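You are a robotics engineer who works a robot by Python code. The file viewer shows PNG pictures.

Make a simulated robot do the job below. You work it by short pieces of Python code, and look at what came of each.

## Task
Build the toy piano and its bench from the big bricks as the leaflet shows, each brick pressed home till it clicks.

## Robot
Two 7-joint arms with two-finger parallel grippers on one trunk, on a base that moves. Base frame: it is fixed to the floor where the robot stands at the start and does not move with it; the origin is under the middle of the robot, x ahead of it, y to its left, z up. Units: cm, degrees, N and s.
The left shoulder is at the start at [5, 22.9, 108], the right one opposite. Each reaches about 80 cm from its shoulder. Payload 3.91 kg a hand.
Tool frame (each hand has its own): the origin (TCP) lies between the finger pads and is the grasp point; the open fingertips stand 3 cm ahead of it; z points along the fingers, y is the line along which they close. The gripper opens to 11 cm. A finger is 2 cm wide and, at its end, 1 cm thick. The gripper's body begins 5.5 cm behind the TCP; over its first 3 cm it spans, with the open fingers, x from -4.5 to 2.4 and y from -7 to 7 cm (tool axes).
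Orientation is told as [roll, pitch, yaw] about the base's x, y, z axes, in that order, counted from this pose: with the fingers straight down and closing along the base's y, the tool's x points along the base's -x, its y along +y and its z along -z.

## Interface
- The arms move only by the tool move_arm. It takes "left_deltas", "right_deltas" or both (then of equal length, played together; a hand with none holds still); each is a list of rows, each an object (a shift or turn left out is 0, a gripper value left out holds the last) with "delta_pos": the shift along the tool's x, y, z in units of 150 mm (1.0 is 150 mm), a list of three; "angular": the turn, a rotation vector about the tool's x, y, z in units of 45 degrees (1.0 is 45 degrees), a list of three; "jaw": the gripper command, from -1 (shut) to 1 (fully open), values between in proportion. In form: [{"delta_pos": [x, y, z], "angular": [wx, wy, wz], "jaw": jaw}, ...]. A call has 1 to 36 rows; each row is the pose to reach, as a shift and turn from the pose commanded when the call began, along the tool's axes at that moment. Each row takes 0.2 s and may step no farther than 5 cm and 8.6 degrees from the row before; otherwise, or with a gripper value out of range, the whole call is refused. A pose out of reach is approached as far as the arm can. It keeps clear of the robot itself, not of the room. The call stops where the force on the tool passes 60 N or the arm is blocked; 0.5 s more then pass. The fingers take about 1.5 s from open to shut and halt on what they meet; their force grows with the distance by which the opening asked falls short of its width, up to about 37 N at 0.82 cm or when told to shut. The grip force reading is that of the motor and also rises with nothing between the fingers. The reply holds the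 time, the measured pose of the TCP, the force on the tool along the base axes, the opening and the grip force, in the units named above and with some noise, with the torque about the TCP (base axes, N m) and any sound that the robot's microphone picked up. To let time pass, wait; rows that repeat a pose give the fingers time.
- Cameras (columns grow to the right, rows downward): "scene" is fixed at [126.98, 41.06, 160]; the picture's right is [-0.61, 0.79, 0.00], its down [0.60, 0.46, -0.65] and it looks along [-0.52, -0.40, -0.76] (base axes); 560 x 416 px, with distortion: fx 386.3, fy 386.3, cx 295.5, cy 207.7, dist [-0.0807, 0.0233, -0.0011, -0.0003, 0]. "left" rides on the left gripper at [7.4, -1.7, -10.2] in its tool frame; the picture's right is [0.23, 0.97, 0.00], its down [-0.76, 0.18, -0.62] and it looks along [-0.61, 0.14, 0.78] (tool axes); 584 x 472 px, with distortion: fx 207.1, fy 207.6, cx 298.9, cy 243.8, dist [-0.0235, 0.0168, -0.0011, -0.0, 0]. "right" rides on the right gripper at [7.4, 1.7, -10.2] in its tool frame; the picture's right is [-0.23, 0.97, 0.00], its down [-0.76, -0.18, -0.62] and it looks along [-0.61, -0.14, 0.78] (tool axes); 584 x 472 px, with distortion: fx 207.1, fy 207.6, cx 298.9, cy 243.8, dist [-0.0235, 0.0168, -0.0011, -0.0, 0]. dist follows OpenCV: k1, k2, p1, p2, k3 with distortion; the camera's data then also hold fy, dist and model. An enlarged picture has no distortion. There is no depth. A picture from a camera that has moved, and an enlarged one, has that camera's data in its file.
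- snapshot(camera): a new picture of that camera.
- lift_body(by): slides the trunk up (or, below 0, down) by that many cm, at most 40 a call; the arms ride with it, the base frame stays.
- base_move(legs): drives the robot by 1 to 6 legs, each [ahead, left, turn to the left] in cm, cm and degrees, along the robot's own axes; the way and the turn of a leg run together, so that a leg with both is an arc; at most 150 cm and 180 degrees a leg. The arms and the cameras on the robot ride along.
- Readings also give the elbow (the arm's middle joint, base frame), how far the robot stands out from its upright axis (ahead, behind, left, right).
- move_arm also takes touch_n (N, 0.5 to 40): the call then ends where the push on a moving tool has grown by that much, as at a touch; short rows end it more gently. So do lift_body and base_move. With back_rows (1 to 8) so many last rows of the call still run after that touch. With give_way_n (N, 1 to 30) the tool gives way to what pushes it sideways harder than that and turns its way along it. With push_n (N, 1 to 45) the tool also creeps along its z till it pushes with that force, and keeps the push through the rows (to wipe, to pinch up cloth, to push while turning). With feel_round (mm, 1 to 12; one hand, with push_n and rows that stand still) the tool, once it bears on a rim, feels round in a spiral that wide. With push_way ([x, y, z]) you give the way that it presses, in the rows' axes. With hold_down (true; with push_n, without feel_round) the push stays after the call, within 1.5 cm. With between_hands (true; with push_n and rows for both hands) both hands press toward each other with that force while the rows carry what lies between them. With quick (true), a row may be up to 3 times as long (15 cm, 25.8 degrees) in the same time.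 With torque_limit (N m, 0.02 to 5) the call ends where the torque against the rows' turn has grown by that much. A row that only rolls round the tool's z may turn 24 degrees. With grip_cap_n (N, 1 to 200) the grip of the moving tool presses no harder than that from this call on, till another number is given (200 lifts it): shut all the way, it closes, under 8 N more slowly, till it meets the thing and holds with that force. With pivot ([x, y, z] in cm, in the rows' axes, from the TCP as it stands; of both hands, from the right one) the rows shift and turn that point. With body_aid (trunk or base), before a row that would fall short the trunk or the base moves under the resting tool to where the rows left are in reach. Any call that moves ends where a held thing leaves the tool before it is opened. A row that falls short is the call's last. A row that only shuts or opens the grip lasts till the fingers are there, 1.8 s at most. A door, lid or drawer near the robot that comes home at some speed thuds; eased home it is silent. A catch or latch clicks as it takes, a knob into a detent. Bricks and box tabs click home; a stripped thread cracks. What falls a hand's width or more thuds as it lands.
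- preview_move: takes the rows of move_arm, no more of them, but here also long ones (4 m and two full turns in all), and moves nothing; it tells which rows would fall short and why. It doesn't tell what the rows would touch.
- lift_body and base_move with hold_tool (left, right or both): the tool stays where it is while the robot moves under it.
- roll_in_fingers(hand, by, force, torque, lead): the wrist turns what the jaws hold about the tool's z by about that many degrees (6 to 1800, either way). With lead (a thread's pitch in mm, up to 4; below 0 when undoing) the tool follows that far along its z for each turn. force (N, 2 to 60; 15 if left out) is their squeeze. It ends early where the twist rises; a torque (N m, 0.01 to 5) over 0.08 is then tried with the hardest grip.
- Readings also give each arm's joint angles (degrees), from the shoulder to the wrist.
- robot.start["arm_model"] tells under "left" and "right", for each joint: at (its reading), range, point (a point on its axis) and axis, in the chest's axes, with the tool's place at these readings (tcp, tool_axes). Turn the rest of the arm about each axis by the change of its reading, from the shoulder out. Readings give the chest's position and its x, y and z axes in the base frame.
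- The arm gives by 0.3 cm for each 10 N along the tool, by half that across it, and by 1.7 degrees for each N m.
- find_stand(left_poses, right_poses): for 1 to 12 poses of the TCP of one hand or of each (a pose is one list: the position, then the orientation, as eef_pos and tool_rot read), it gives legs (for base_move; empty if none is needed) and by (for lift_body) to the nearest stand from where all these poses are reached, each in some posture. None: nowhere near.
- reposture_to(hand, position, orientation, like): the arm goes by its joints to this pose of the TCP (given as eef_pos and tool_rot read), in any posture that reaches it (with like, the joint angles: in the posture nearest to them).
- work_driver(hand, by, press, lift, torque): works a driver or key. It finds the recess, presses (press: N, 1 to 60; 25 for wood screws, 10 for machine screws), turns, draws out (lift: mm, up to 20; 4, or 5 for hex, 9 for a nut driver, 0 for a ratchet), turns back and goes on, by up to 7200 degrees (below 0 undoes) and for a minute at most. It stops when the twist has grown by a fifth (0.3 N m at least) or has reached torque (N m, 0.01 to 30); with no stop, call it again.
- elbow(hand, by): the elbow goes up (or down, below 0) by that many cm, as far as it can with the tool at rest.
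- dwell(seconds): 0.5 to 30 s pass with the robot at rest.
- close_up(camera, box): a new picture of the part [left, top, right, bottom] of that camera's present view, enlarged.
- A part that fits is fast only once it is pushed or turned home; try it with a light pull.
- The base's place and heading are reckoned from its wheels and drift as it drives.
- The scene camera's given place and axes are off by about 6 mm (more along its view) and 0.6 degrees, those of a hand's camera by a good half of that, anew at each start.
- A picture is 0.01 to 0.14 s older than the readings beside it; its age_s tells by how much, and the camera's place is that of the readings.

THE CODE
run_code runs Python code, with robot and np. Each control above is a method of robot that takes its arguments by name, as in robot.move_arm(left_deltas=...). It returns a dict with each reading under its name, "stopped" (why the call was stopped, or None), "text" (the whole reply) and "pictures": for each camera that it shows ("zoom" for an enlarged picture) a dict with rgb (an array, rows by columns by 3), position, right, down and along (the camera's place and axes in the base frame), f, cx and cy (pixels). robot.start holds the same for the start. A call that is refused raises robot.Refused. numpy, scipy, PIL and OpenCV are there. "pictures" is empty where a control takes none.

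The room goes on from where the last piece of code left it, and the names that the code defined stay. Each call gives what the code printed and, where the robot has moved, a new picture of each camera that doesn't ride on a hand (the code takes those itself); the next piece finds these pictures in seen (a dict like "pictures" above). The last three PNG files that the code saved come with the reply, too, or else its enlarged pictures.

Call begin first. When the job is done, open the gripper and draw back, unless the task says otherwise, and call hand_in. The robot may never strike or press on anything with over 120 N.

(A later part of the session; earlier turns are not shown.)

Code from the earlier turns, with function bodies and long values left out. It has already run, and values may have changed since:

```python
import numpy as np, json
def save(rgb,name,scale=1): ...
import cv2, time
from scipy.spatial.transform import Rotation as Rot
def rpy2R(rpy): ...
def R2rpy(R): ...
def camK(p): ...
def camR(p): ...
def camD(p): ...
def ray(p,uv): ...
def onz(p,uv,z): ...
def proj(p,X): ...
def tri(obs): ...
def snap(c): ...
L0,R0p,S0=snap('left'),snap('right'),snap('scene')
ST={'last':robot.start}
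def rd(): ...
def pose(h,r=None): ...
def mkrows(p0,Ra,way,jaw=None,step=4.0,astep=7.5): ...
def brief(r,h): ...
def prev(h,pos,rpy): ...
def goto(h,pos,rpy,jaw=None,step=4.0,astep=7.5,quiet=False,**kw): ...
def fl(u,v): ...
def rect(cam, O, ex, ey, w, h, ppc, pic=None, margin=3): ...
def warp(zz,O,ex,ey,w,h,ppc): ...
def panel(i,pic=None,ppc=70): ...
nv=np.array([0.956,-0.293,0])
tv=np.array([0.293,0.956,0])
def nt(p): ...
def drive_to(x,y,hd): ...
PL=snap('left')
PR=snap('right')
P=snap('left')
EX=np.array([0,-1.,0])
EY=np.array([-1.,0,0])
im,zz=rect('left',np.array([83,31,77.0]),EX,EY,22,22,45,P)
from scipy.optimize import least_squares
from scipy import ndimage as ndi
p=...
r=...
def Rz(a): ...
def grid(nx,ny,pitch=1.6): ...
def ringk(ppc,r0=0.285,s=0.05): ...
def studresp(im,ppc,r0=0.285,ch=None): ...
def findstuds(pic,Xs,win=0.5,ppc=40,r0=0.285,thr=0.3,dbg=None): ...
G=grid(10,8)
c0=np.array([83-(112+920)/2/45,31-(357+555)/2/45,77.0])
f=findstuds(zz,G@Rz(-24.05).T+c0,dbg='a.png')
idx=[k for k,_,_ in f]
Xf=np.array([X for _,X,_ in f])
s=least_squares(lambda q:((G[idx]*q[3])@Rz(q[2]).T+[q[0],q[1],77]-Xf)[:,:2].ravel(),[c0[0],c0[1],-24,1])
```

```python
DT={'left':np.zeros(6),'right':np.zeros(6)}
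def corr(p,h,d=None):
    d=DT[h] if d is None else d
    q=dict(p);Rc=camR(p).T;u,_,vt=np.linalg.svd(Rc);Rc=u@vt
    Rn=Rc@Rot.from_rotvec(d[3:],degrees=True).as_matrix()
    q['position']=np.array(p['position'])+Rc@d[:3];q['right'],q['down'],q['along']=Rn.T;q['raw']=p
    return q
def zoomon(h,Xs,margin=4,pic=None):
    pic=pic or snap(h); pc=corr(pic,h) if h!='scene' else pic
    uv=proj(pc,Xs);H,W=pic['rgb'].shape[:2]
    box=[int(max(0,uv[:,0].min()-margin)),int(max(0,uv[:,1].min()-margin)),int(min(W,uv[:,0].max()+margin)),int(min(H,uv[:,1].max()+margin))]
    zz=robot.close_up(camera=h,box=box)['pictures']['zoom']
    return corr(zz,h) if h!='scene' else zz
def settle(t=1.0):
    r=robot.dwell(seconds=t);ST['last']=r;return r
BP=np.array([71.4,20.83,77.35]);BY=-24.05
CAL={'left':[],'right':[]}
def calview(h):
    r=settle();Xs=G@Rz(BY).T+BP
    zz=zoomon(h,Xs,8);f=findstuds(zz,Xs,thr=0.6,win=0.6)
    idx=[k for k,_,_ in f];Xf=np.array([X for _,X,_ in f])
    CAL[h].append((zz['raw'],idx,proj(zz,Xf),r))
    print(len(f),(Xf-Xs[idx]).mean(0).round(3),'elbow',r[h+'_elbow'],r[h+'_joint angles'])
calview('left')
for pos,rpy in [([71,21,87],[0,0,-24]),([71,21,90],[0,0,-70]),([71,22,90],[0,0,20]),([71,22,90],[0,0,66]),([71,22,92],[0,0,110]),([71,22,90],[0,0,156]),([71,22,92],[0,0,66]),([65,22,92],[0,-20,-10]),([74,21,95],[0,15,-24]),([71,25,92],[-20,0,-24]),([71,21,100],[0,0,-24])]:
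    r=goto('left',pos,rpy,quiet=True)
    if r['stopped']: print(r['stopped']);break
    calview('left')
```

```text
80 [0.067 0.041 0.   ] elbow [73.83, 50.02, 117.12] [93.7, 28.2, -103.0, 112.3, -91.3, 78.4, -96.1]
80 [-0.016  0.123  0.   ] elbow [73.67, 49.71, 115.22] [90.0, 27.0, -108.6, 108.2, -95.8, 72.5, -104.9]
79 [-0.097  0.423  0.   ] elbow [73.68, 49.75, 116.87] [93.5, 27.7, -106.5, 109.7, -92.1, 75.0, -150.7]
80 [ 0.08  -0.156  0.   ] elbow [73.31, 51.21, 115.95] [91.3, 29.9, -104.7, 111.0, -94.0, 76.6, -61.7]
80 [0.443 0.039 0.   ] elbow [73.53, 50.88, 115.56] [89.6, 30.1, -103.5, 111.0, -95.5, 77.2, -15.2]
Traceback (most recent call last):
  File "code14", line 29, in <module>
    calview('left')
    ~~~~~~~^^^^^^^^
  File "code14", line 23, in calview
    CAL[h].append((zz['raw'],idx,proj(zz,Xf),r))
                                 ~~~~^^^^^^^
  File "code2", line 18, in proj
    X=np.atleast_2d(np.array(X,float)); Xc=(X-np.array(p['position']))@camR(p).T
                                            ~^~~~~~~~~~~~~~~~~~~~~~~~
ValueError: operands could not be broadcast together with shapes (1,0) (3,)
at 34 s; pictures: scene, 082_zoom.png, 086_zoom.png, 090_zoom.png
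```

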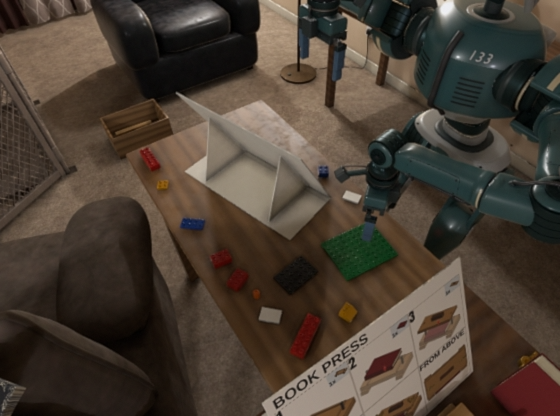

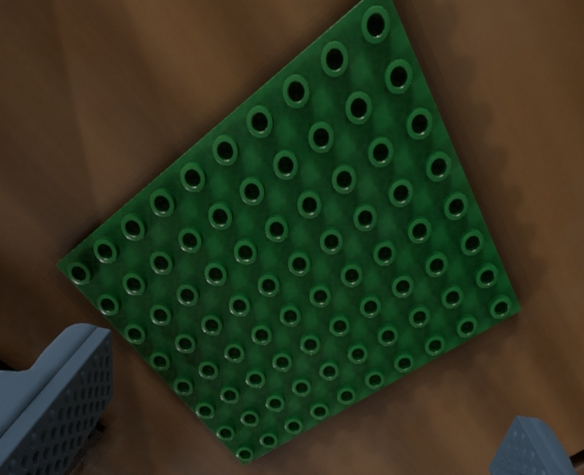

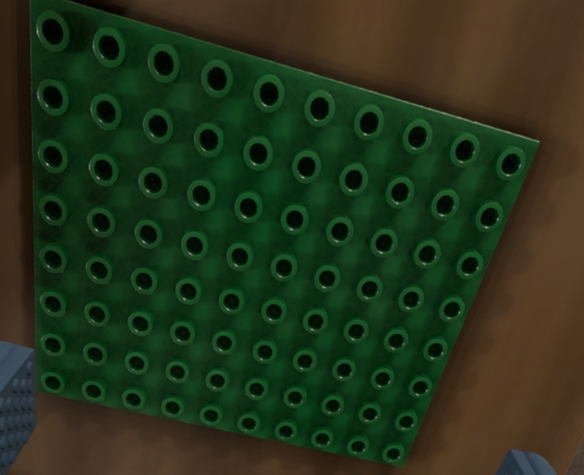

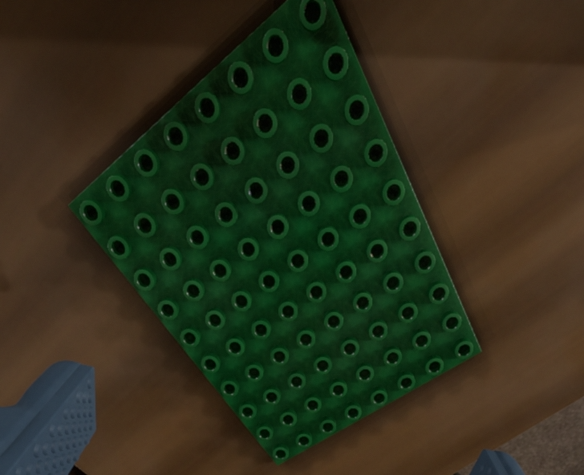

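```python
def solvecal(h,fixz=None,free_s=False):
    global BP,BY
    def res(q):
        z=q[8] if fixz is None else fixz
        Xs=(G*(q[10] if free_s else 1))@Rz(q[9]).T+[q[6],q[7],z];o=[]
        for p,idx,uv,_ in CAL[h]:
            pc=corr(p,h,q[:6]);o.append(((proj(pc,Xs[idx])-uv)/p['f']*np.linalg.norm(Xs[idx]-pc['position'],axis=1)[:,None]).ravel())
        o.append(q[:3]*0.05);o.append(q[3:6]*0.05);o.append([1e-3*(q[10]-1),1e-4*(q[8]-77.3)])
        return np.concatenate(o)
    s=least_squares(res,np.r_[DT[h],BP,BY,1.])
    print(h,s.x.round(3),'rms',s.fun.std().round(4))
    k=0
    for p,idx,uv,_ in CAL[h]:
        e=s.fun[k:k+2*len(idx)].reshape(-1,2);k+=2*len(idx);print('  ',e.mean(0).round(3),e.std(0).round(3))
    return s.x
q=solvecal('left');DT['left']=q[:6];BP=q[6:9];BY=q[9]
calview('left')
for pos,rpy in [([71,22,90],[0,0,156]),([71,22,92],[0,0,66]),([65,22,92],[0,-20,-10]),([74,21,95],[0,15,-24]),([71,25,92],[-20,0,-24]),([71,21,100],[0,0,-24])]:
    r=goto('left',pos,rpy,quiet=True)
    if r['stopped']: print(r['stopped']);break
    calview('left')
q=solvecal('left',free_s=True)
q=solvecal('left');DT['left']=q[:6];BP=q[6:9];BY=q[9]
save(snap('left')['rgb'][::-1,::-1],'l.png')
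```

```text
left [ -0.293  -3.925   5.629   0.356   2.919  -3.819  71.702  21.225  70.415
 -19.253   1.   ] rms 0.0498
   [-0.047 -0.055] [0.007 0.013]
   [-0.034 -0.029] [0.011 0.01 ]
   [0.035 0.013] [0.016 0.011]
   [0.048 0.098] [0.009 0.01 ]
   [-0.002 -0.026] [0.012 0.019]
80 [ 0.121 -0.026 -0.   ] elbow [73.41, 51.61, 115.81] [90.1, 31.0, -100.2, 111.7, -93.5, 80.6, 27.8]
80 [ 0.017 -0.011 -0.   ] elbow [73.23, 51.6, 114.71] [86.8, 30.6, -100.7, 111.2, -97.3, 79.5, 74.7]
80 [ 0.079 -0.125 -0.   ] elbow [73.5, 51.68, 116.78] [91.0, 30.8, -101.9, 111.6, -93.5, 79.2, -15.4]
6 [-0.421  0.531 -0.   ] elbow [73.58, 46.88, 120.04] [99.7, 21.9, -112.1, 131.7, -113.5, 80.1, -59.5]
72 [ 0.137  0.191 -0.   ] elbow [73.86, 48.44, 119.14] [96.1, 24.6, -104.0, 93.1, -72.0, 85.7, -121.4]
61 [-0.427 -0.513 -0.   ] elbow [70.41, 60.0, 115.95] [89.6, 47.3, -102.7, 117.0, -86.1, 61.1, -120.1]
80 [-0.141  0.083 -0.   ] elbow [72.77, 50.76, 123.08] [104.9, 28.9, -101.0, 111.0, -79.1, 81.8, -106.8]
left [  0.242  -3.389   5.188   0.302   0.55   -1.134  71.682  21.154  71.675
 -22.838   0.976] rms 0.1236
   [-0.009 -0.067] [0.005 0.011]
   [-0.083  0.005] [0.015 0.022]
   [-0.012  0.025] [0.015 0.01 ]
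   [-0.036  0.116] [0.012 0.013]
   [-0.075 -0.072] [0.021 0.032]
   [0.069 0.018] [0.02  0.013]
   [ 0.008 -0.037] [0.006 0.015]
   [0.035 0.067] [0.032 0.025]
   [-0.725  0.675] [0.041 0.098]
   [-0.003 -0.309] [0.027 0.017]
   [0.327 0.11 ] [0.045 0.058]
   [-0.082  0.084] [0.028 0.039]
left [ 2.1000e-01 -3.4320e+00  4.8020e+00  4.4000e-02  7.3100e-01 -1.4120e+00
  7.1708e+01  2.1147e+01  7.1425e+01 -2.2500e+01  1.0000e+00] rms 0.1247
   [-0.026 -0.086] [0.009 0.013]
   [-0.09  -0.009] [0.007 0.017]
   [-0.004  0.038] [0.016 0.01 ]
   [-0.022  0.117] [0.011 0.013]
   [-0.072 -0.072] [0.021 0.026]
   [0.065 0.02 ] [0.014 0.008]
   [ 0.008 -0.047] [0.007 0.012]
   [0.036 0.079] [0.025 0.024]
   [-0.749  0.63 ] [0.042 0.099]
   [ 0.003 -0.312] [0.012 0.005]
   [0.329 0.112] [0.041 0.055]
   [-0.085  0.102] [0.006 0.01 ]
at 53 s; pictures: scene, l.png
```

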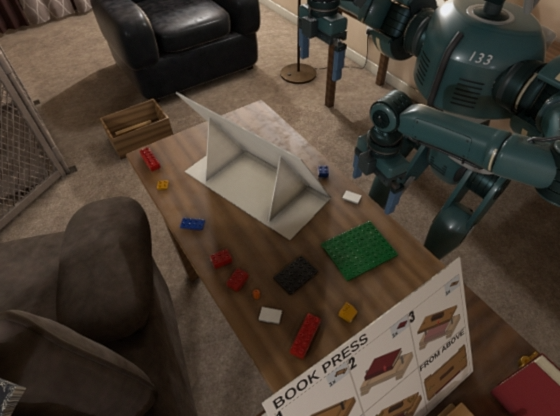

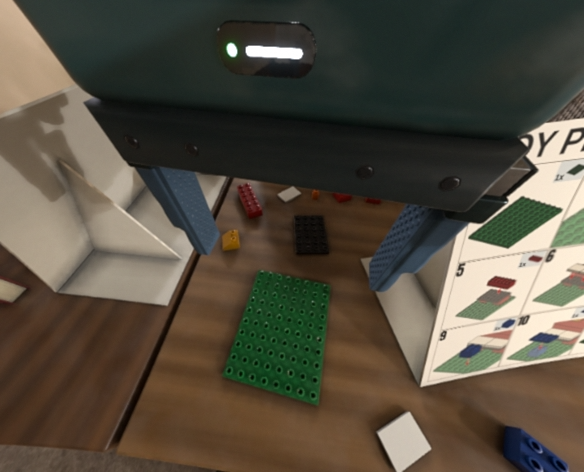

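```python
def pnp(p,idx,uv):
    Xs=G@Rz(-24.05).T+[71.4,20.83,77.35]
    s=least_squares(lambda d:(proj(corr(p,'left',d),Xs[idx])-uv).ravel(),np.zeros(6),loss='soft_l1',f_scale=0.5)
    return corr(p,'left',s.x),s.fun.std()
def solvecal(h,views=None):
    V=[CAL[h][i] for i in views] if views is not None else CAL[h]
    # camera poses in the plate frame
    CP=[]
    for p,idx,uv,_ in V:
        pc,e=pnp(p,idx,uv);A=Rz(24.05)
        CP.append((A@(pc['position']-[71.4,20.83,77.35]),A@camR(pc).T))
    def errs(q):
        o=[]
        for (p,_,_,_),(t,Rm) in zip(V,CP):
            pc=corr(p,h,q[:6]);Rp=camR(pc).T@Rm.T;tp=pc['position']-Rp@t   # plate pose by this view
            o.append(np.r_[tp-q[6:9],Rot.from_matrix(Rp@Rz(q[9]).T).as_rotvec(degrees=True)])
        return np.array(o)
    def res(q): return np.r_[(errs(q)/[.06,.06,.06,.15,.15,.15]).ravel(),q[:3]/0.3,q[3:6]/0.4]
    s=least_squares(res,np.r_[np.zeros(6),71.4,20.83,77.35,-24]);
    np.set_printoptions(suppress=True,precision=3,linewidth=150)
    print(h,s.x);print(errs(s.x));print('sd',np.sqrt(np.diag(np.linalg.inv(s.jac.T@s.jac))))
    return s.x
q=solvecal('left',range(8));DT['left']=q[:6];BP=q[6:9];BY=q[9]
for i,(p,idx,uv,r) in enumerate(CAL['left']):
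    zz=corr(p,'left');Xs=G@Rz(BY).T+BP;f=findstuds(zz,Xs,thr=0.6,win=0.6)
    idx=[k for k,_,_ in f];Xf=np.array([X for _,X,_ in f]);CAL['left'][i]=(p,idx,proj(zz,Xf),r);print(len(f),(Xf-Xs[idx]).mean(0))
q=solvecal('left');DT['left']=q[:6];BP=q[6:9];BY=q[9]
```

```text
left [  0.186   0.201   0.184  -0.049   0.193   0.021  71.692  21.135  77.316 -23.995]
[[ 0.087 -0.01   0.016  0.096 -0.144  0.022]
 [ 0.018  0.017  0.032  0.141 -0.127  0.117]
 [-0.008  0.024  0.04   0.217  0.016 -0.066]
 [-0.073 -0.06  -0.111 -0.007 -0.103 -0.   ]
 [-0.052  0.091 -0.043 -0.095 -0.132 -0.036]
 [ 0.059  0.003  0.009  0.012 -0.135 -0.026]
 [-0.038  0.024  0.018 -0.066  0.048 -0.018]
 [ 0.006 -0.09   0.039 -0.023 -0.116  0.008]]
sd [0.057 0.188 0.235 0.052 0.245 0.307 0.024 0.024 0.301 0.393]
80 [ 0.095 -0.009  0.   ]
80 [0.033 0.017 0.   ]
79 [-0.     0.016  0.   ]
80 [-0.105 -0.075  0.   ]
80 [-0.054  0.078  0.   ]
80 [0.06  0.004 0.   ]
80 [-0.043  0.024  0.   ]
80 [ 0.011 -0.081  0.   ]
78 [-0.095  0.028  0.   ]
77 [ 0.14  -0.054  0.   ]
78 [0.065 0.066 0.   ]
80 [-0.028  0.161  0.   ]
left [  0.215  -0.021   0.465  -0.05    0.092   0.076  71.69   21.141  76.975 -24.103]
[[ 0.091 -0.024 -0.001  0.055 -0.142  0.024]
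 [ 0.021  0.01   0.015  0.096 -0.12   0.119]
 [-0.008  0.014  0.023  0.188  0.054 -0.064]
 [-0.07  -0.068 -0.126 -0.048 -0.125  0.001]
 [-0.048  0.083 -0.059 -0.103 -0.173 -0.034]
 [ 0.061 -0.001 -0.007  0.038 -0.173 -0.025]
 [-0.038  0.019  0.    -0.016  0.044 -0.018]
 [ 0.01  -0.096  0.024 -0.03  -0.158  0.01 ]
 [-0.064 -0.001  0.126  0.005 -0.057  0.019]
 [ 0.055 -0.035  0.004 -0.004  0.085 -0.061]
 [ 0.002 -0.038  0.079  0.083  0.086 -0.012]
 [-0.012  0.137 -0.077  0.161 -0.113  0.04 ]]
sd [0.039 0.07  0.082 0.043 0.142 0.176 0.021 0.021 0.105 0.224]
at 53 s; pictures: none, as the robot has not moved
```

```python
def rel(x,y,z):
    bx,by,hd=ST['last']['robot x, y, heading'];return Rz(hd)@np.array([x,y,0.])+[bx,by,z]
def hd(): return ST['last']['robot x, y, heading'][2]
def quad(a,b,c,d,n=25):
    a,b,c,d=map(np.array,(a,b,c,d));s=np.linspace(0,1,n)[:,None,None];t=np.linspace(0,1,n)[None,:,None]
    return ((a*(1-t)+b*t)*(1-s)+(d*(1-t)+c*t)*s).reshape(-1,3)
OBS={'piano':np.vstack([quad([75.7,4.9,102.6],[75.9,-37.7,102.6],[61,-37.5,76],[61,4.9,76]),quad([61,4.9,76],[61,-37.5,76],[79.5,-37.5,76],[79.5,4.9,76])]),
     'book':np.vstack([quad([79,41.5,102.6],[119.3,29.2,102.6],[123.6,43.4,76],[83.3,55.6,76]),quad([78,38,76],[118,26,76],[123.6,43.4,76],[83.3,55.6,76])])}
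def segd(P,a,b):
    t=np.clip((P-a)@(b-a)/((b-a)@(b-a)),0,1);return np.linalg.norm(P-a-t[:,None]*(b-a),axis=1).min()
def clear(h,r=None,p=None,R=None):
    r=r or ST['last'];p0,R0_=pose(h,r);p=p0 if p is None else np.array(p);R=R0_ if R is None else R
    el=np.array(r[h+'_elbow']);wr=p-19*R[:,2];sg=1 if h=='left' else -1
    sh=np.array(r['chest position'])+np.array(r['chest axes']).T@np.array([5,22.9*sg,0]) if False else np.array(r['chest position'])+Rz(r['robot x, y, heading'][2])@np.array([5,22.9*sg,0])
    T=lambda v:p+R@np.array(v,float)
    segs={'upper':(sh,el,7),'fore':(el,wr,5.5),'wrist':(wr,T([0,0,-9]),5),'body':(T([-1,-5,-8]),T([-1,5,-8]),4),'cam':(T([4,0,-12]),T([8.5,-1.7*sg,-11.5]),3),'f1':(T([0,6,-5]),T([0,6,2]),1.3),'f2':(T([0,-6,-5]),T([0,-6,2]),1.3)}
    o={}
    for k,P_ in OBS.items():
        d={n:segd(P_,a,b)-rr for n,(a,b,rr) in segs.items()};n=min(d,key=d.get);o[k]=(n,round(float(d[n]),1))
    return o
def parkL(): return goto('left',rel(30,30,113),[0,0,hd()],quiet=True)
def parkR(): return goto('right',rel(30,-30,113),[0,0,hd()],quiet=True)
goto('left',[68,23,112],[0,0,-17],quiet=True)
r=parkL();print(clear('left'),clear('right'),r['left_elbow'])
r=goto('right',[68,20,110],[0,0,-17]);print(clear('right'),r['right_elbow'])
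r=goto('right',[71,21,98],[0,0,-17]);print(clear('right'),r['right_elbow'])
calview('right')
r=goto('right',[71,21,90],[0,0,-17]);print(clear('right'),r['right_elbow'])
calview('right')
save(snap('right')['rgb'][::-1,::-1],'r.png')
```

```text
{'piano': ('f2', 35.6), 'book': ('f2', 13.5)} {'piano': ('f1', 18.5), 'book': ('f1', 43.8)} [58.93, 71.92, 121.08]
right t 57.4 pos [67.86, 20.03, 110.0] rot [0.0, 0.0, -17.1] F [-0.2, -0.3, -0.4] T [0.0, -0.01, -0.01] w 10.99 gf 0.0 stop None
    ["right joints allow a turn about the tool's z of: [300.0, -80.0]"]
{'piano': ('f2', 13.2), 'book': ('f1', 17.8)} [56.58, -7.85, 127.12]
right t 58.6 pos [70.77, 20.87, 98.02] rot [0.1, 0.0, -17.1] F [0.1, -0.1, 0.0] T [-0.01, -0.01, -0.02] w 10.99 gf 0.0 stop None
    ["right joints allow a turn about the tool's z of: [290.0, -80.0]"]
{'piano': ('body', 8.6), 'book': ('body', 13.5)} [58.9, -6.17, 121.01]
80 [ 0.064 -0.132  0.   ] elbow [59.01, -6.34, 120.71] [98.7, 3.2, -98.4, 91.4, -81.4, 81.9, -93.6]
right t 60.7 pos [71.24, 21.07, 89.9] rot [-0.3, -0.1, -17.2] F [-0.7, 0.4, 0.1] T [0.0, 0.02, -0.03] w 10.99 gf 0.0 stop None
    ["right joints allow a turn about the tool's z of: [260.0, -70.0]"]
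{'piano': ('body', 7.3), 'book': ('body', 13.4)} [59.25, -5.13, 116.47]
80 [-0.069 -0.132  0.   ] elbow [59.25, -5.13, 116.47] [91.1, 0.9, -104.8, 88.4, -88.7, 75.5, -92.8]
at 62 s; pictures: scene, r.png
```

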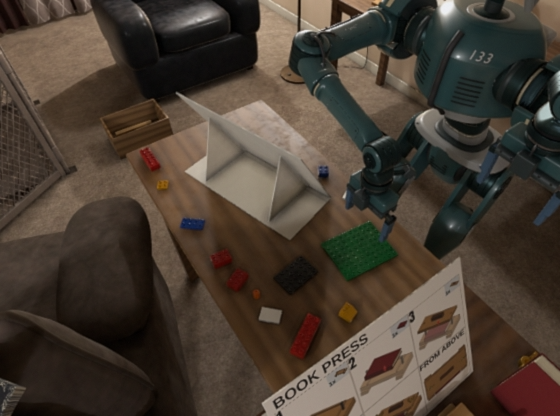

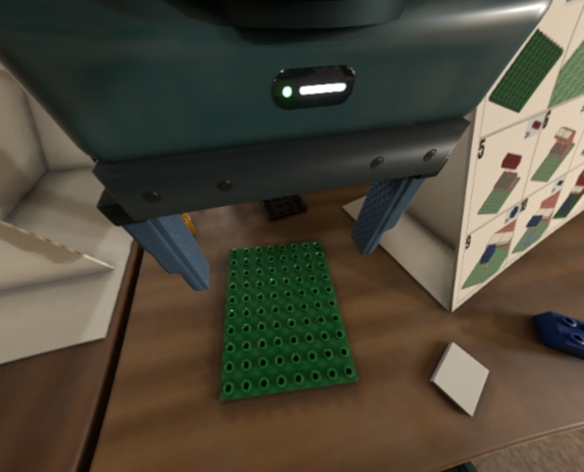

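```python
for pos,rpy in [([71,22,89],[0,0,30]),([71,22,90],[0,0,-65]),([71,22,90],[0,0,-114]),([71,22,90],[0,0,-160]),([71,22,92],[0,0,-204]),([71,22,94],[0,0,-114]),([71,22,94],[0,0,-24]),([66,22,92],[0,-20,-24]),([74,22,95],[0,15,-24]),([71,25,92],[-18,0,-24]),([71,21,100],[0,0,-24])]:
    r=goto('right',pos,rpy,quiet=True)
    if r['stopped']: print(r['stopped']);break
    print(clear('right'),end=' ');calview('right')
q=solvecal('right');DT['right']=q[:6];BPR=q[6:9]
save(snap('right')['rgb'][::-1,::-1],'r.png')
```

```text
{'piano': ('fore', 8.5), 'book': ('body', 14.5)} 80 [-0.123 -0.013  0.   ] elbow [59.6, -4.89, 115.74] [89.4, -0.5, -104.8, 87.1, -89.7, 75.0, -139.3]
{'piano': ('fore', 9.4), 'book': ('cam', 11.9)} 80 [-0.172 -0.121  0.   ] elbow [59.32, -4.55, 116.68] [92.0, -0.7, -105.2, 87.9, -87.2, 74.9, -44.3]
{'piano': ('fore', 9.4), 'book': ('cam', 10.0)} 78 [-0.248  0.007  0.   ] elbow [59.68, -4.74, 116.84] [92.3, -0.4, -105.5, 88.0, -86.9, 74.5, 4.6]
{'piano': ('body', 8.1), 'book': ('cam', 14.3)} 80 [-0.239  0.085  0.   ] elbow [59.59, -4.29, 117.3] [93.6, -1.1, -107.0, 87.9, -85.8, 73.3, 50.5]
{'piano': ('cam', 9.5), 'book': ('body', 12.1)} 80 [-0.141  0.112  0.   ] elbow [59.3, -4.28, 119.04] [96.2, -0.7, -105.9, 88.4, -83.0, 74.2, 94.1]
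{'piano': ('body', 10.1), 'book': ('cam', 10.1)} 80 [-0.289  0.013  0.   ] elbow [59.49, -4.91, 118.9] [94.9, 0.2, -102.1, 88.7, -84.7, 78.2, 4.2]
{'piano': ('body', 9.1), 'book': ('body', 12.1)} 80 [-0.047 -0.122  0.   ] elbow [59.57, -5.28, 118.09] [92.9, 0.7, -99.9, 89.2, -87.0, 80.2, -85.1]
{'piano': ('f2', 10.7), 'book': ('body', 15.1)} 80 [-0.02  -0.199  0.   ] elbow [59.79, -3.5, 120.2] [97.6, -2.8, -108.4, 108.7, -106.6, 79.9, -58.4]
{'piano': ('body', 7.3), 'book': ('body', 11.6)} 80 [ 0.025 -0.118  0.   ] elbow [59.46, -3.86, 116.09] [89.3, -2.6, -95.4, 69.9, -74.2, 87.6, -101.6]
{'piano': ('fore', 12.7), 'book': ('body', 7.9)} 80 [-0.008 -0.174  0.   ] elbow [60.41, 4.57, 117.17] [92.0, -17.2, -105.6, 68.3, -81.4, 93.6, -89.0]
{'piano': ('body', 9.7), 'book': ('body', 14.2)} 80 [ 0.031 -0.112  0.   ] elbow [58.61, -6.41, 121.8] [100.2, 3.1, -96.1, 90.9, -79.9, 84.4, -86.3]
right [  0.152   0.156  -0.273   0.328  -0.158  -0.052  71.586  21.149  76.999 -23.901]
[[ 0.052 -0.004  0.     0.056 -0.078  0.082]
 [-0.05   0.     0.111  0.125 -0.13   0.018]
 [-0.106  0.022 -0.065  0.059 -0.107  0.027]
 [-0.01  -0.011  0.017  0.044  0.067 -0.031]
 [-0.011  0.027 -0.009  0.15   0.07  -0.106]
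 [-0.014  0.002 -0.001  0.095  0.05  -0.111]
 [ 0.007 -0.026 -0.074  0.082 -0.043  0.003]
 [-0.046  0.059 -0.033  0.137  0.106  0.004]
 [-0.009 -0.002 -0.008  0.062 -0.052  0.049]
 [ 0.066 -0.08  -0.103  0.098 -0.042  0.026]
 [ 0.068 -0.005  0.062  0.04  -0.035 -0.008]
 [ 0.055 -0.03  -0.004  0.095  0.139 -0.024]
 [-0.002  0.049  0.107  0.016 -0.077  0.072]]
sd [0.041 0.072 0.086 0.041 0.146 0.178 0.02  0.02  0.109 0.228]
at 93 s; pictures: scene, r.png
```

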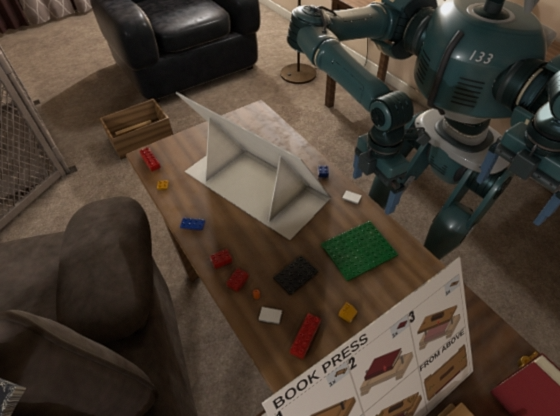

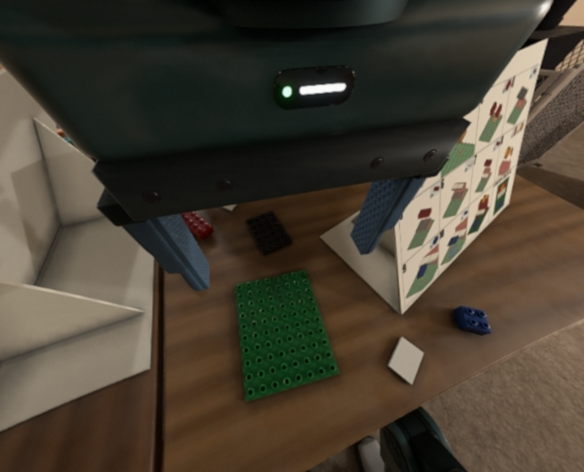

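```python
def jaw(h,w,n=1,**kw):
    j=float(np.clip(w/5.5-1,-1,1))
    r=robot.move_arm(**{h+'_deltas':[{'jaw':j}]*n},**kw);ST['last']=r;return r
r=goto('right',[63.5,32,88],[0,0,-24]);print(clear('right'))
r=jaw('right',0);brief(r,'right')
r=goto('right',[63.5,32,81],[0,0,-24]);r=settle();brief(r,'right')
P=corr(snap('right'),'right');save(P['rgb'][::-1,::-1],'r.png',2)
r=goto('right',[63.5,32,78],[0,0,-24],step=0.1,touch_n=2.5)
r=settle();brief(r,'right')
zz=zoomon('right',np.array([[61,29,75],[66,35,80],[61,35,75],[66,29,80]]));save(zz['rgb'][::-1,::-1],'a.png',1.5)
```

```text
right t 94.7 pos [63.37, 32.14, 87.75] rot [-0.1, -0.1, -24.1] F [-0.2, 0.1, 0.4] T [0.0, 0.01, 0.0] w 10.99 gf 0.0 stop None
    ["right joints allow a turn about the tool's z of: [240.0, -100.0]"]
{'piano': ('upper', 12.6), 'book': ('body', 11.2)}
right t 96.4 pos [63.37, 32.14, 87.76] rot [0.0, -0.1, -24.1] F [-0.7, 0.0, 0.1] T [-0.02, -0.03, 0.02] w 0.01 gf 26.7 stop None
    ["right joints allow a turn about the tool's z of: [240.0, -100.0]"]
right t 97.3 pos [63.68, 32.08, 81.24] rot [-0.1, 0.0, -24.1] F [-0.1, -0.4, 0.0] T [-0.02, -0.02, -0.03] w 0.01 gf 27.0 stop None
    ["right joints allow a turn about the tool's z of: [270.0, -100.0]"]
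right t 98.3 pos [63.68, 32.06, 81.27] rot [0.0, -0.1, -24.1] F [0.0, -0.6, -0.1] T [-0.02, 0.05, -0.03] w 0.01 gf 26.7 stop None
right t 103.8 pos [63.68, 31.92, 79.03] rot [0.1, 0.1, -23.8] F [-0.1, -0.3, 0.1] T [-0.01, 0.0, 0.01] w 0.01 gf 26.8 stop stopped in row 25 (right hand): the force on the tool changed by as much as was asked; the commanded pose now lies on the row's line, as far along as the tool got
    ["right joints allow a turn about the tool's z of: [270.0, -100.0]", "stopped in row 25 (right hand): the force on the tool changed by as much as was asked; the commanded pose now lies on the row's line, as far along as the tool got"]
right t 104.8 pos [63.57, 32.0, 79.11] rot [0.1, 0.1, -23.8] F [0.5, -0.3, 0.7] T [-0.01, 0.01, 0.01] w 0.01 gf 27.0 stop None
at 105 s; pictures: scene, r.png, a.png
```

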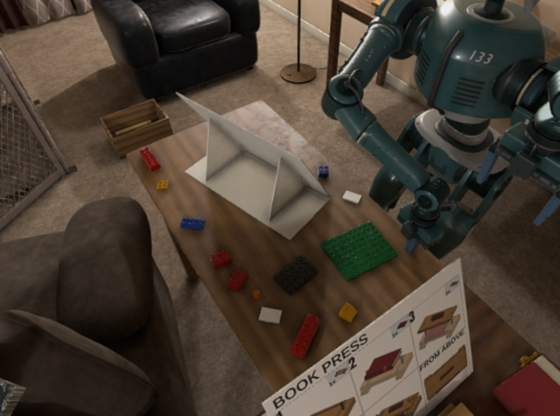

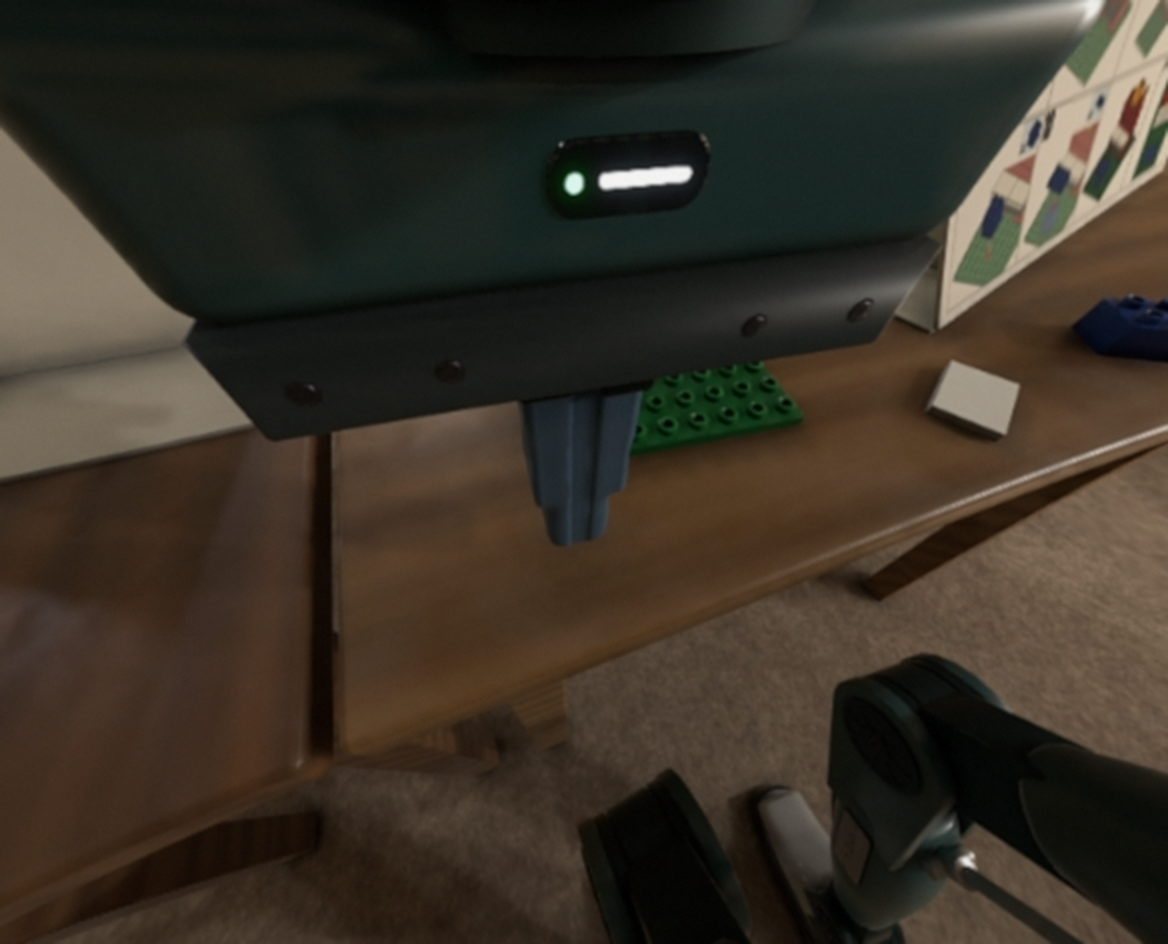

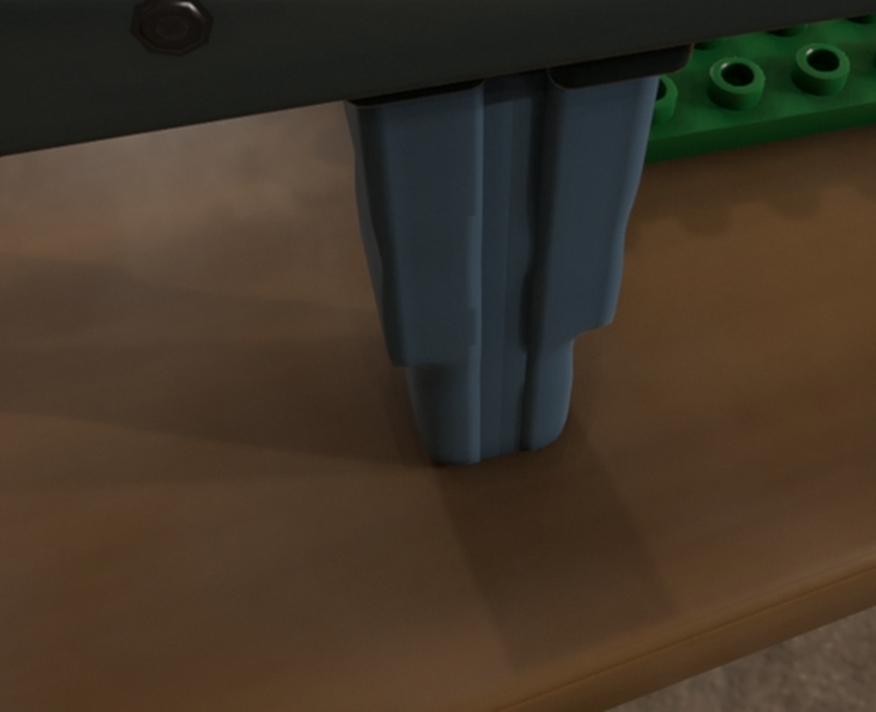

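```python
def nudge(h,d,n=1,R=None,**kw):
    p0,Ra=pose(h);d=np.array(d,float)
    rv=np.zeros(3) if R is None else Ra.T@np.array(R,float)
    rows=[{'delta_pos':(Ra.T@d*(i+1)/n/15).tolist(),'angular':(rv*(i+1)/n/45).tolist()} for i in range(n)]
    r=robot.move_arm(**{h+'_deltas':rows},**kw);ST['last']=r;return r
for i in range(3):
    nudge('right',[0,0,-0.1]);r=settle();brief(r,'right')
nudge('right',[0,0,5],n=2)
jaw('right',11)
r=goto('right',[68,25,108],[0,0,-17]);print(clear('right'))
print(prev('right',[82,14,114],[0,-15,-17]))
r=goto('right',[76,20,115],[0,-20,-17]);print(clear('right'))
settle();P=corr(snap('right'),'right');save(P['rgb'][::-1,::-1],'r.png',2)
zz=zoomon('right',np.array([[80,-12,77],[105,-12,77],[80,32,77],[105,32,77]]));save(warp(zz,[106,34,77.5],EX,EY,48,28,28),'a.png')
```

```text
right t 106.1 pos [63.58, 31.99, 79.11] rot [0.1, 0.1, -23.8] F [0.1, -0.6, 3.0] T [-0.02, 0.0, -0.03] w 0.01 gf 27.0 stop None
right t 107.5 pos [63.57, 32.0, 79.11] rot [0.1, 0.0, -23.8] F [-1.1, -0.3, 4.3] T [-0.06, -0.01, 0.02] w 0.01 gf 26.5 stop None
right t 109.0 pos [63.58, 32.0, 79.11] rot [-0.1, 0.0, -23.7] F [-3.2, -2.5, 7.3] T [-0.11, -0.02, -0.02] w 0.01 gf 26.9 stop None
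right t 113.5 pos [68.26, 24.78, 108.27] rot [0.0, -0.1, -17.0] F [0.1, -0.2, 0.6] T [0.03, 0.0, -0.02] w 11.02 gf 0.1 stop None
    ["right joints allow a turn about the tool's z of: [290.0, -80.0]"]
{'piano': ('f2', 15.9), 'book': ('f1', 13.4)}
every row is in reach
right t 114.6 pos [75.91, 19.91, 114.86] rot [0.0, -19.6, -17.0] F [-0.2, -0.3, 0.1] T [-0.01, 0.0, 0.01] w 11.02 gf 0.0 stop None
    ["right joints allow a turn about the tool's z of: [270.0, -70.0]"]
{'piano': ('f2', 12.5), 'book': ('f1', 17.4)}
at 116 s; pictures: scene, r.png, a.png
```

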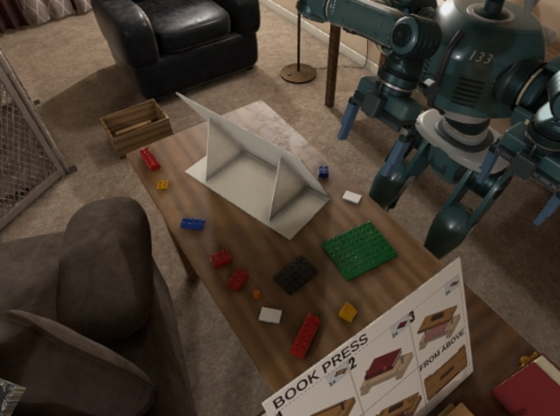

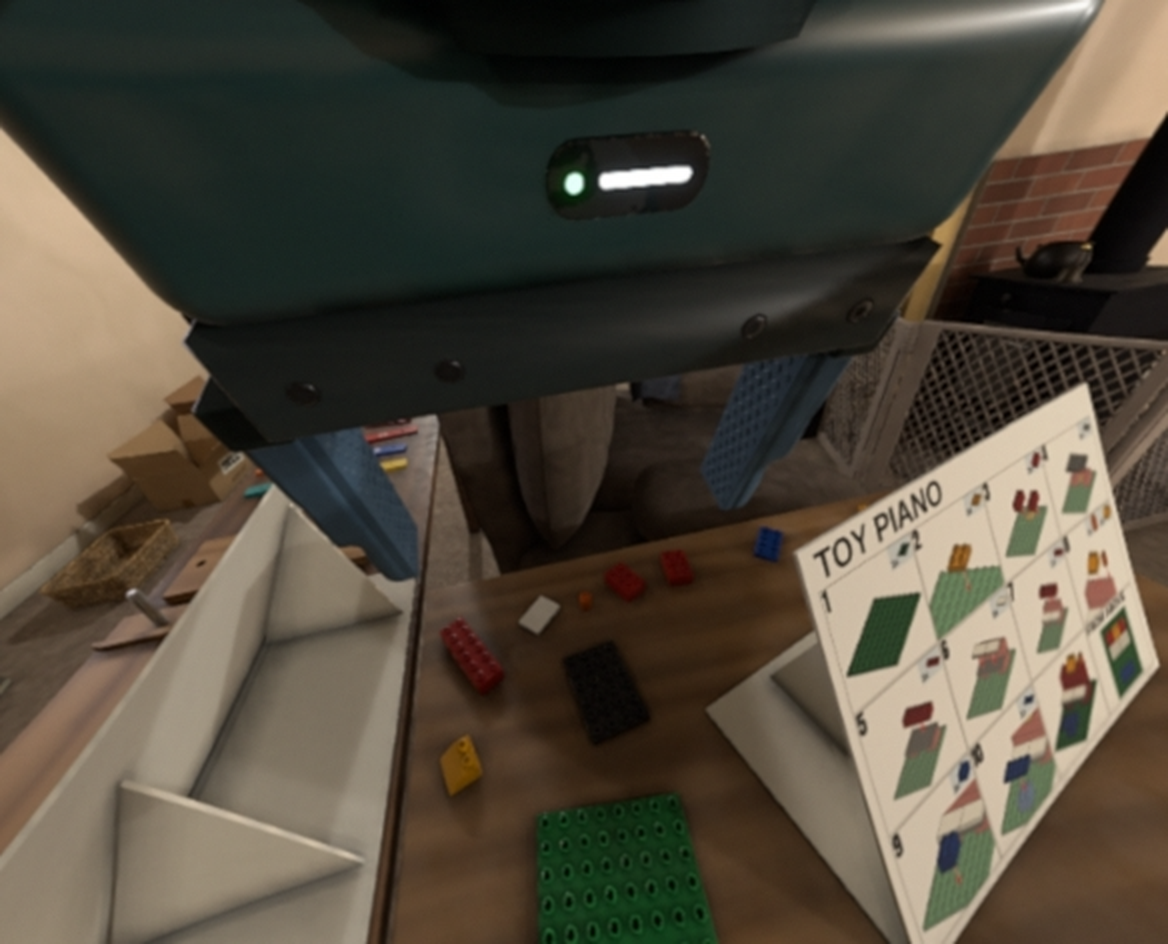

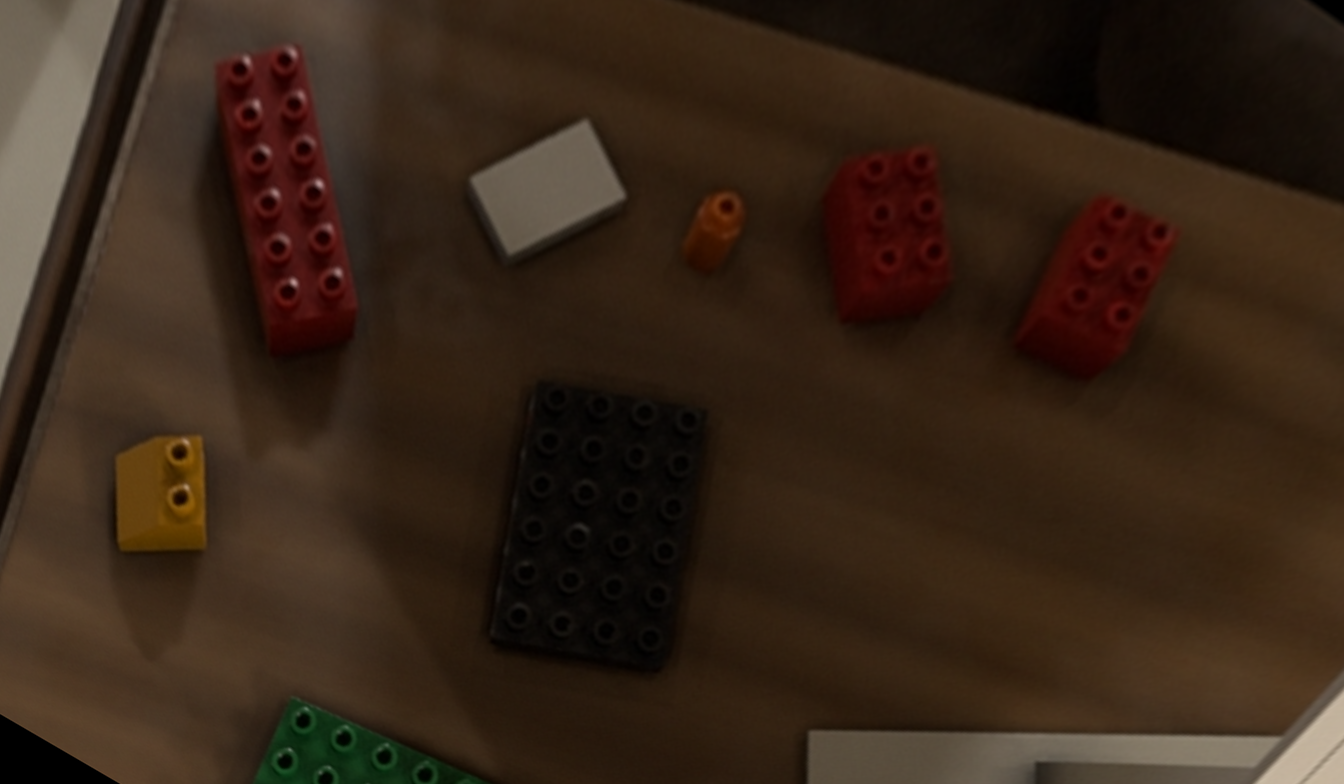

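```python
goto('right',[60,10,108],[0,0,-17],quiet=True)
r=goto('right',[54,3,90],[0,0,-17]);print(clear('right'));settle()
P=corr(snap('right'),'right');save(P['rgb'][::-1,::-1],'r.png',1.5)
def boxpts(c,s): return np.array([[c[0]+i*s[0],c[1]+j*s[1],c[2]+k*s[2]] for i in(-1,1) for j in(-1,1) for k in(-1,1)])
zb=zoomon('right',boxpts([53,-4.7,77],[2.5,2.5,1.3]));zw=zoomon('right',boxpts([57,8.3,76.4],[3.2,3.2,.5]))
save(np.hstack([zb['rgb'],zw['rgb']]),'a.png',1.3)
save(np.hstack([warp(zb,[57,-1,78.35],EX,EY,8,8,70),warp(zw,[61,12,76.7],EX,EY,8,8,70)]),'b.png')
print(zb['rgb'].shape,zw['rgb'].shape)
```

```text
right t 119.0 pos [53.97, 3.25, 89.99] rot [-0.2, 0.1, -16.7] F [0.4, -0.6, 1.4] T [-0.02, 0.03, 0.01] w 11.02 gf 0.0 stop None
    ["right joints allow a turn about the tool's z of: [270.0, -80.0]"]
{'piano': ('f1', 9.9), 'book': ('body', 36.9)}
(475, 584, 3) (475, 584, 3)
at 120 s; pictures: scene, r.png, a.png, b.png
```

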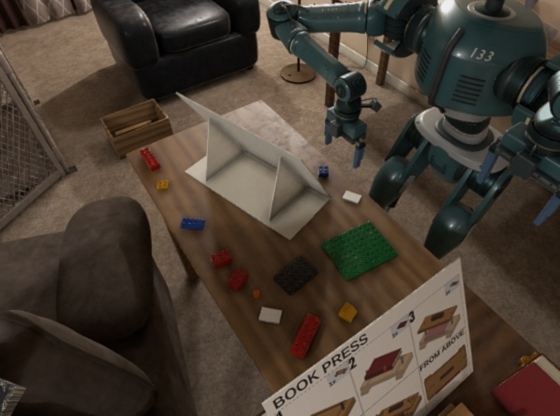

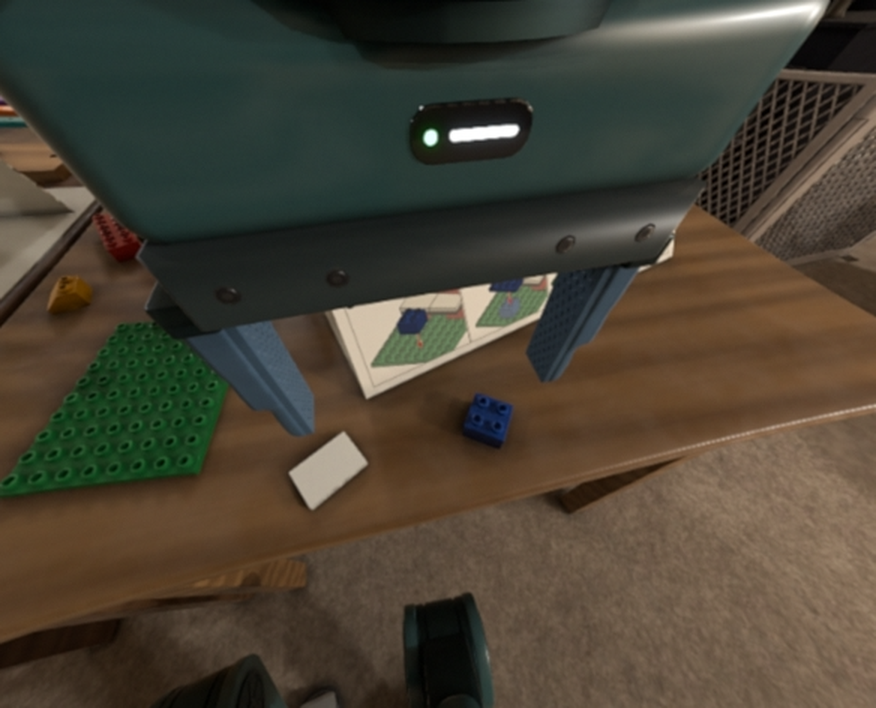

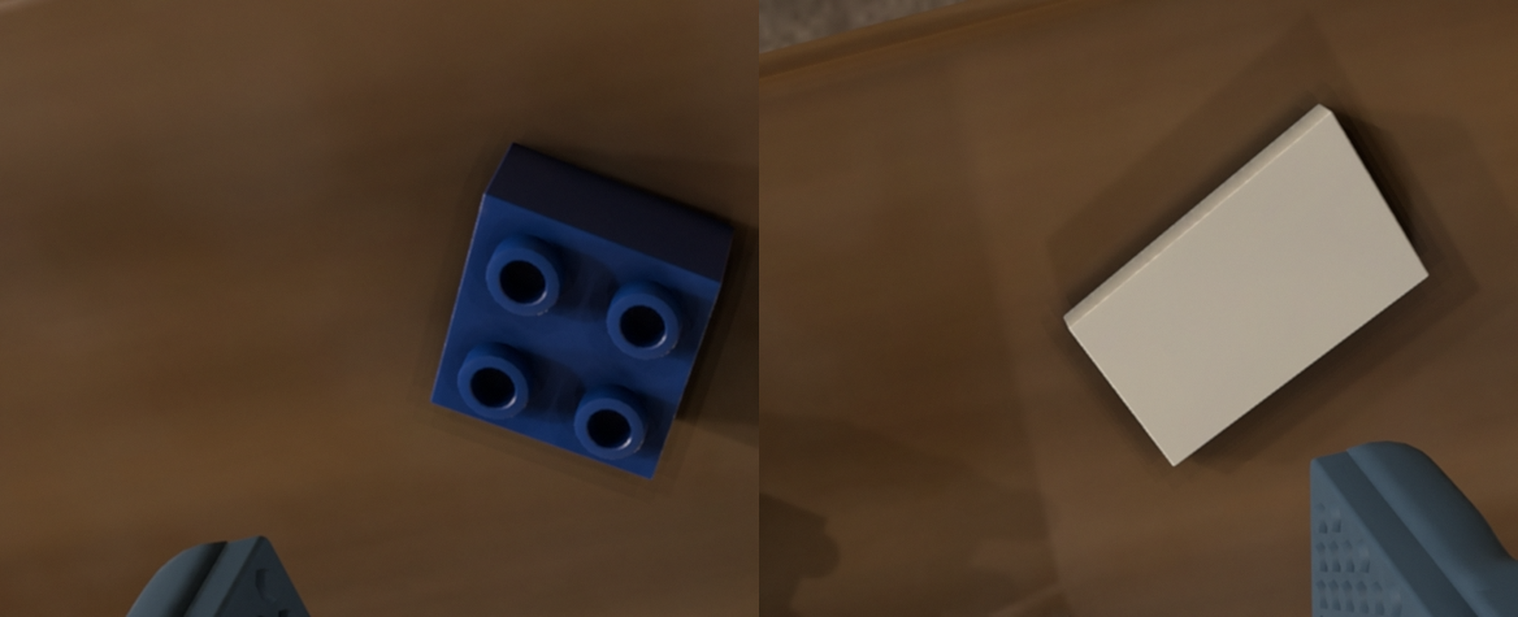

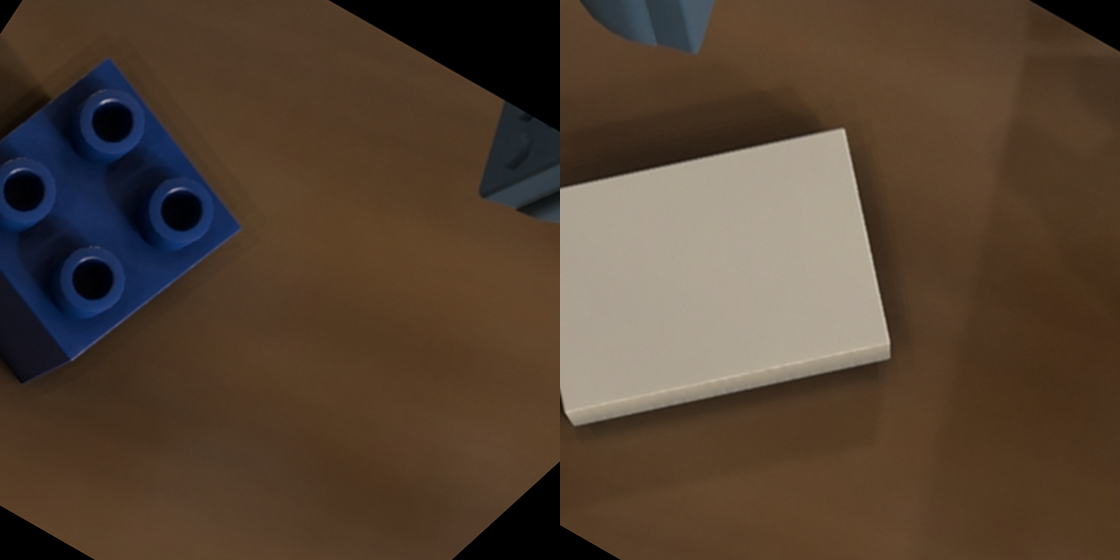

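```python
def a2(u,v,k=0): return np.array([(u+.5)/1.3-.5-584*k,(v+.5)/1.3-.5])
uvb=np.array([a2(*p) for p in [(522,282),(642,326),(608,428),(492,386),(485,192),(721,283),(652,478),(432,402),(514,143),(735,227)]])
def mb(q):
    x,y,z,yaw,hs,hb,a=q
    pts=[[-.8,-.8,hs],[-.8,.8,hs],[.8,.8,hs],[.8,-.8,hs],[-a,-a,0],[-a,a,0],[a,a,0],[a,-a,0],[-a,-a,-hb],[-a,a,-hb]]
    return np.array(pts)@Rz(yaw).T+[x,y,z]
s=least_squares(lambda q:(proj(zb,mb(q))-uvb).ravel(),[54,-2.5,78,-50,.4,1.9,1.59]);print(s.x,s.fun.std())
uvw=np.array([a2(*p,1) for p in [(1070,327),(1331,110),(1429,273),(1174,466),(1064,317),(1320,104)]])
def mw(q):
    x,y,z,yaw,h,e=q;a=1.6-e;b=2.4-e
    return np.array([[-a,-b,0],[-a,b,0],[a,b,0],[a,-b,0],[-a,-b,-h],[-a,b,-h]])@Rz(yaw).T+[x,y,z]
s=least_squares(lambda q:(proj(zw,mw(np.r_[q,0.02]))-uvw).ravel(),[57,10,76.7,10,.64]);print(s.x,s.fun.std())
```

```text
[ 54.148  -2.479  77.868 -52.15    0.43    1.871   1.571] 0.656844078334283
[57.186  9.964 76.544 12.195  0.543] 0.4220710208599117
at 120 s; pictures: none, as the robot has not moved
```

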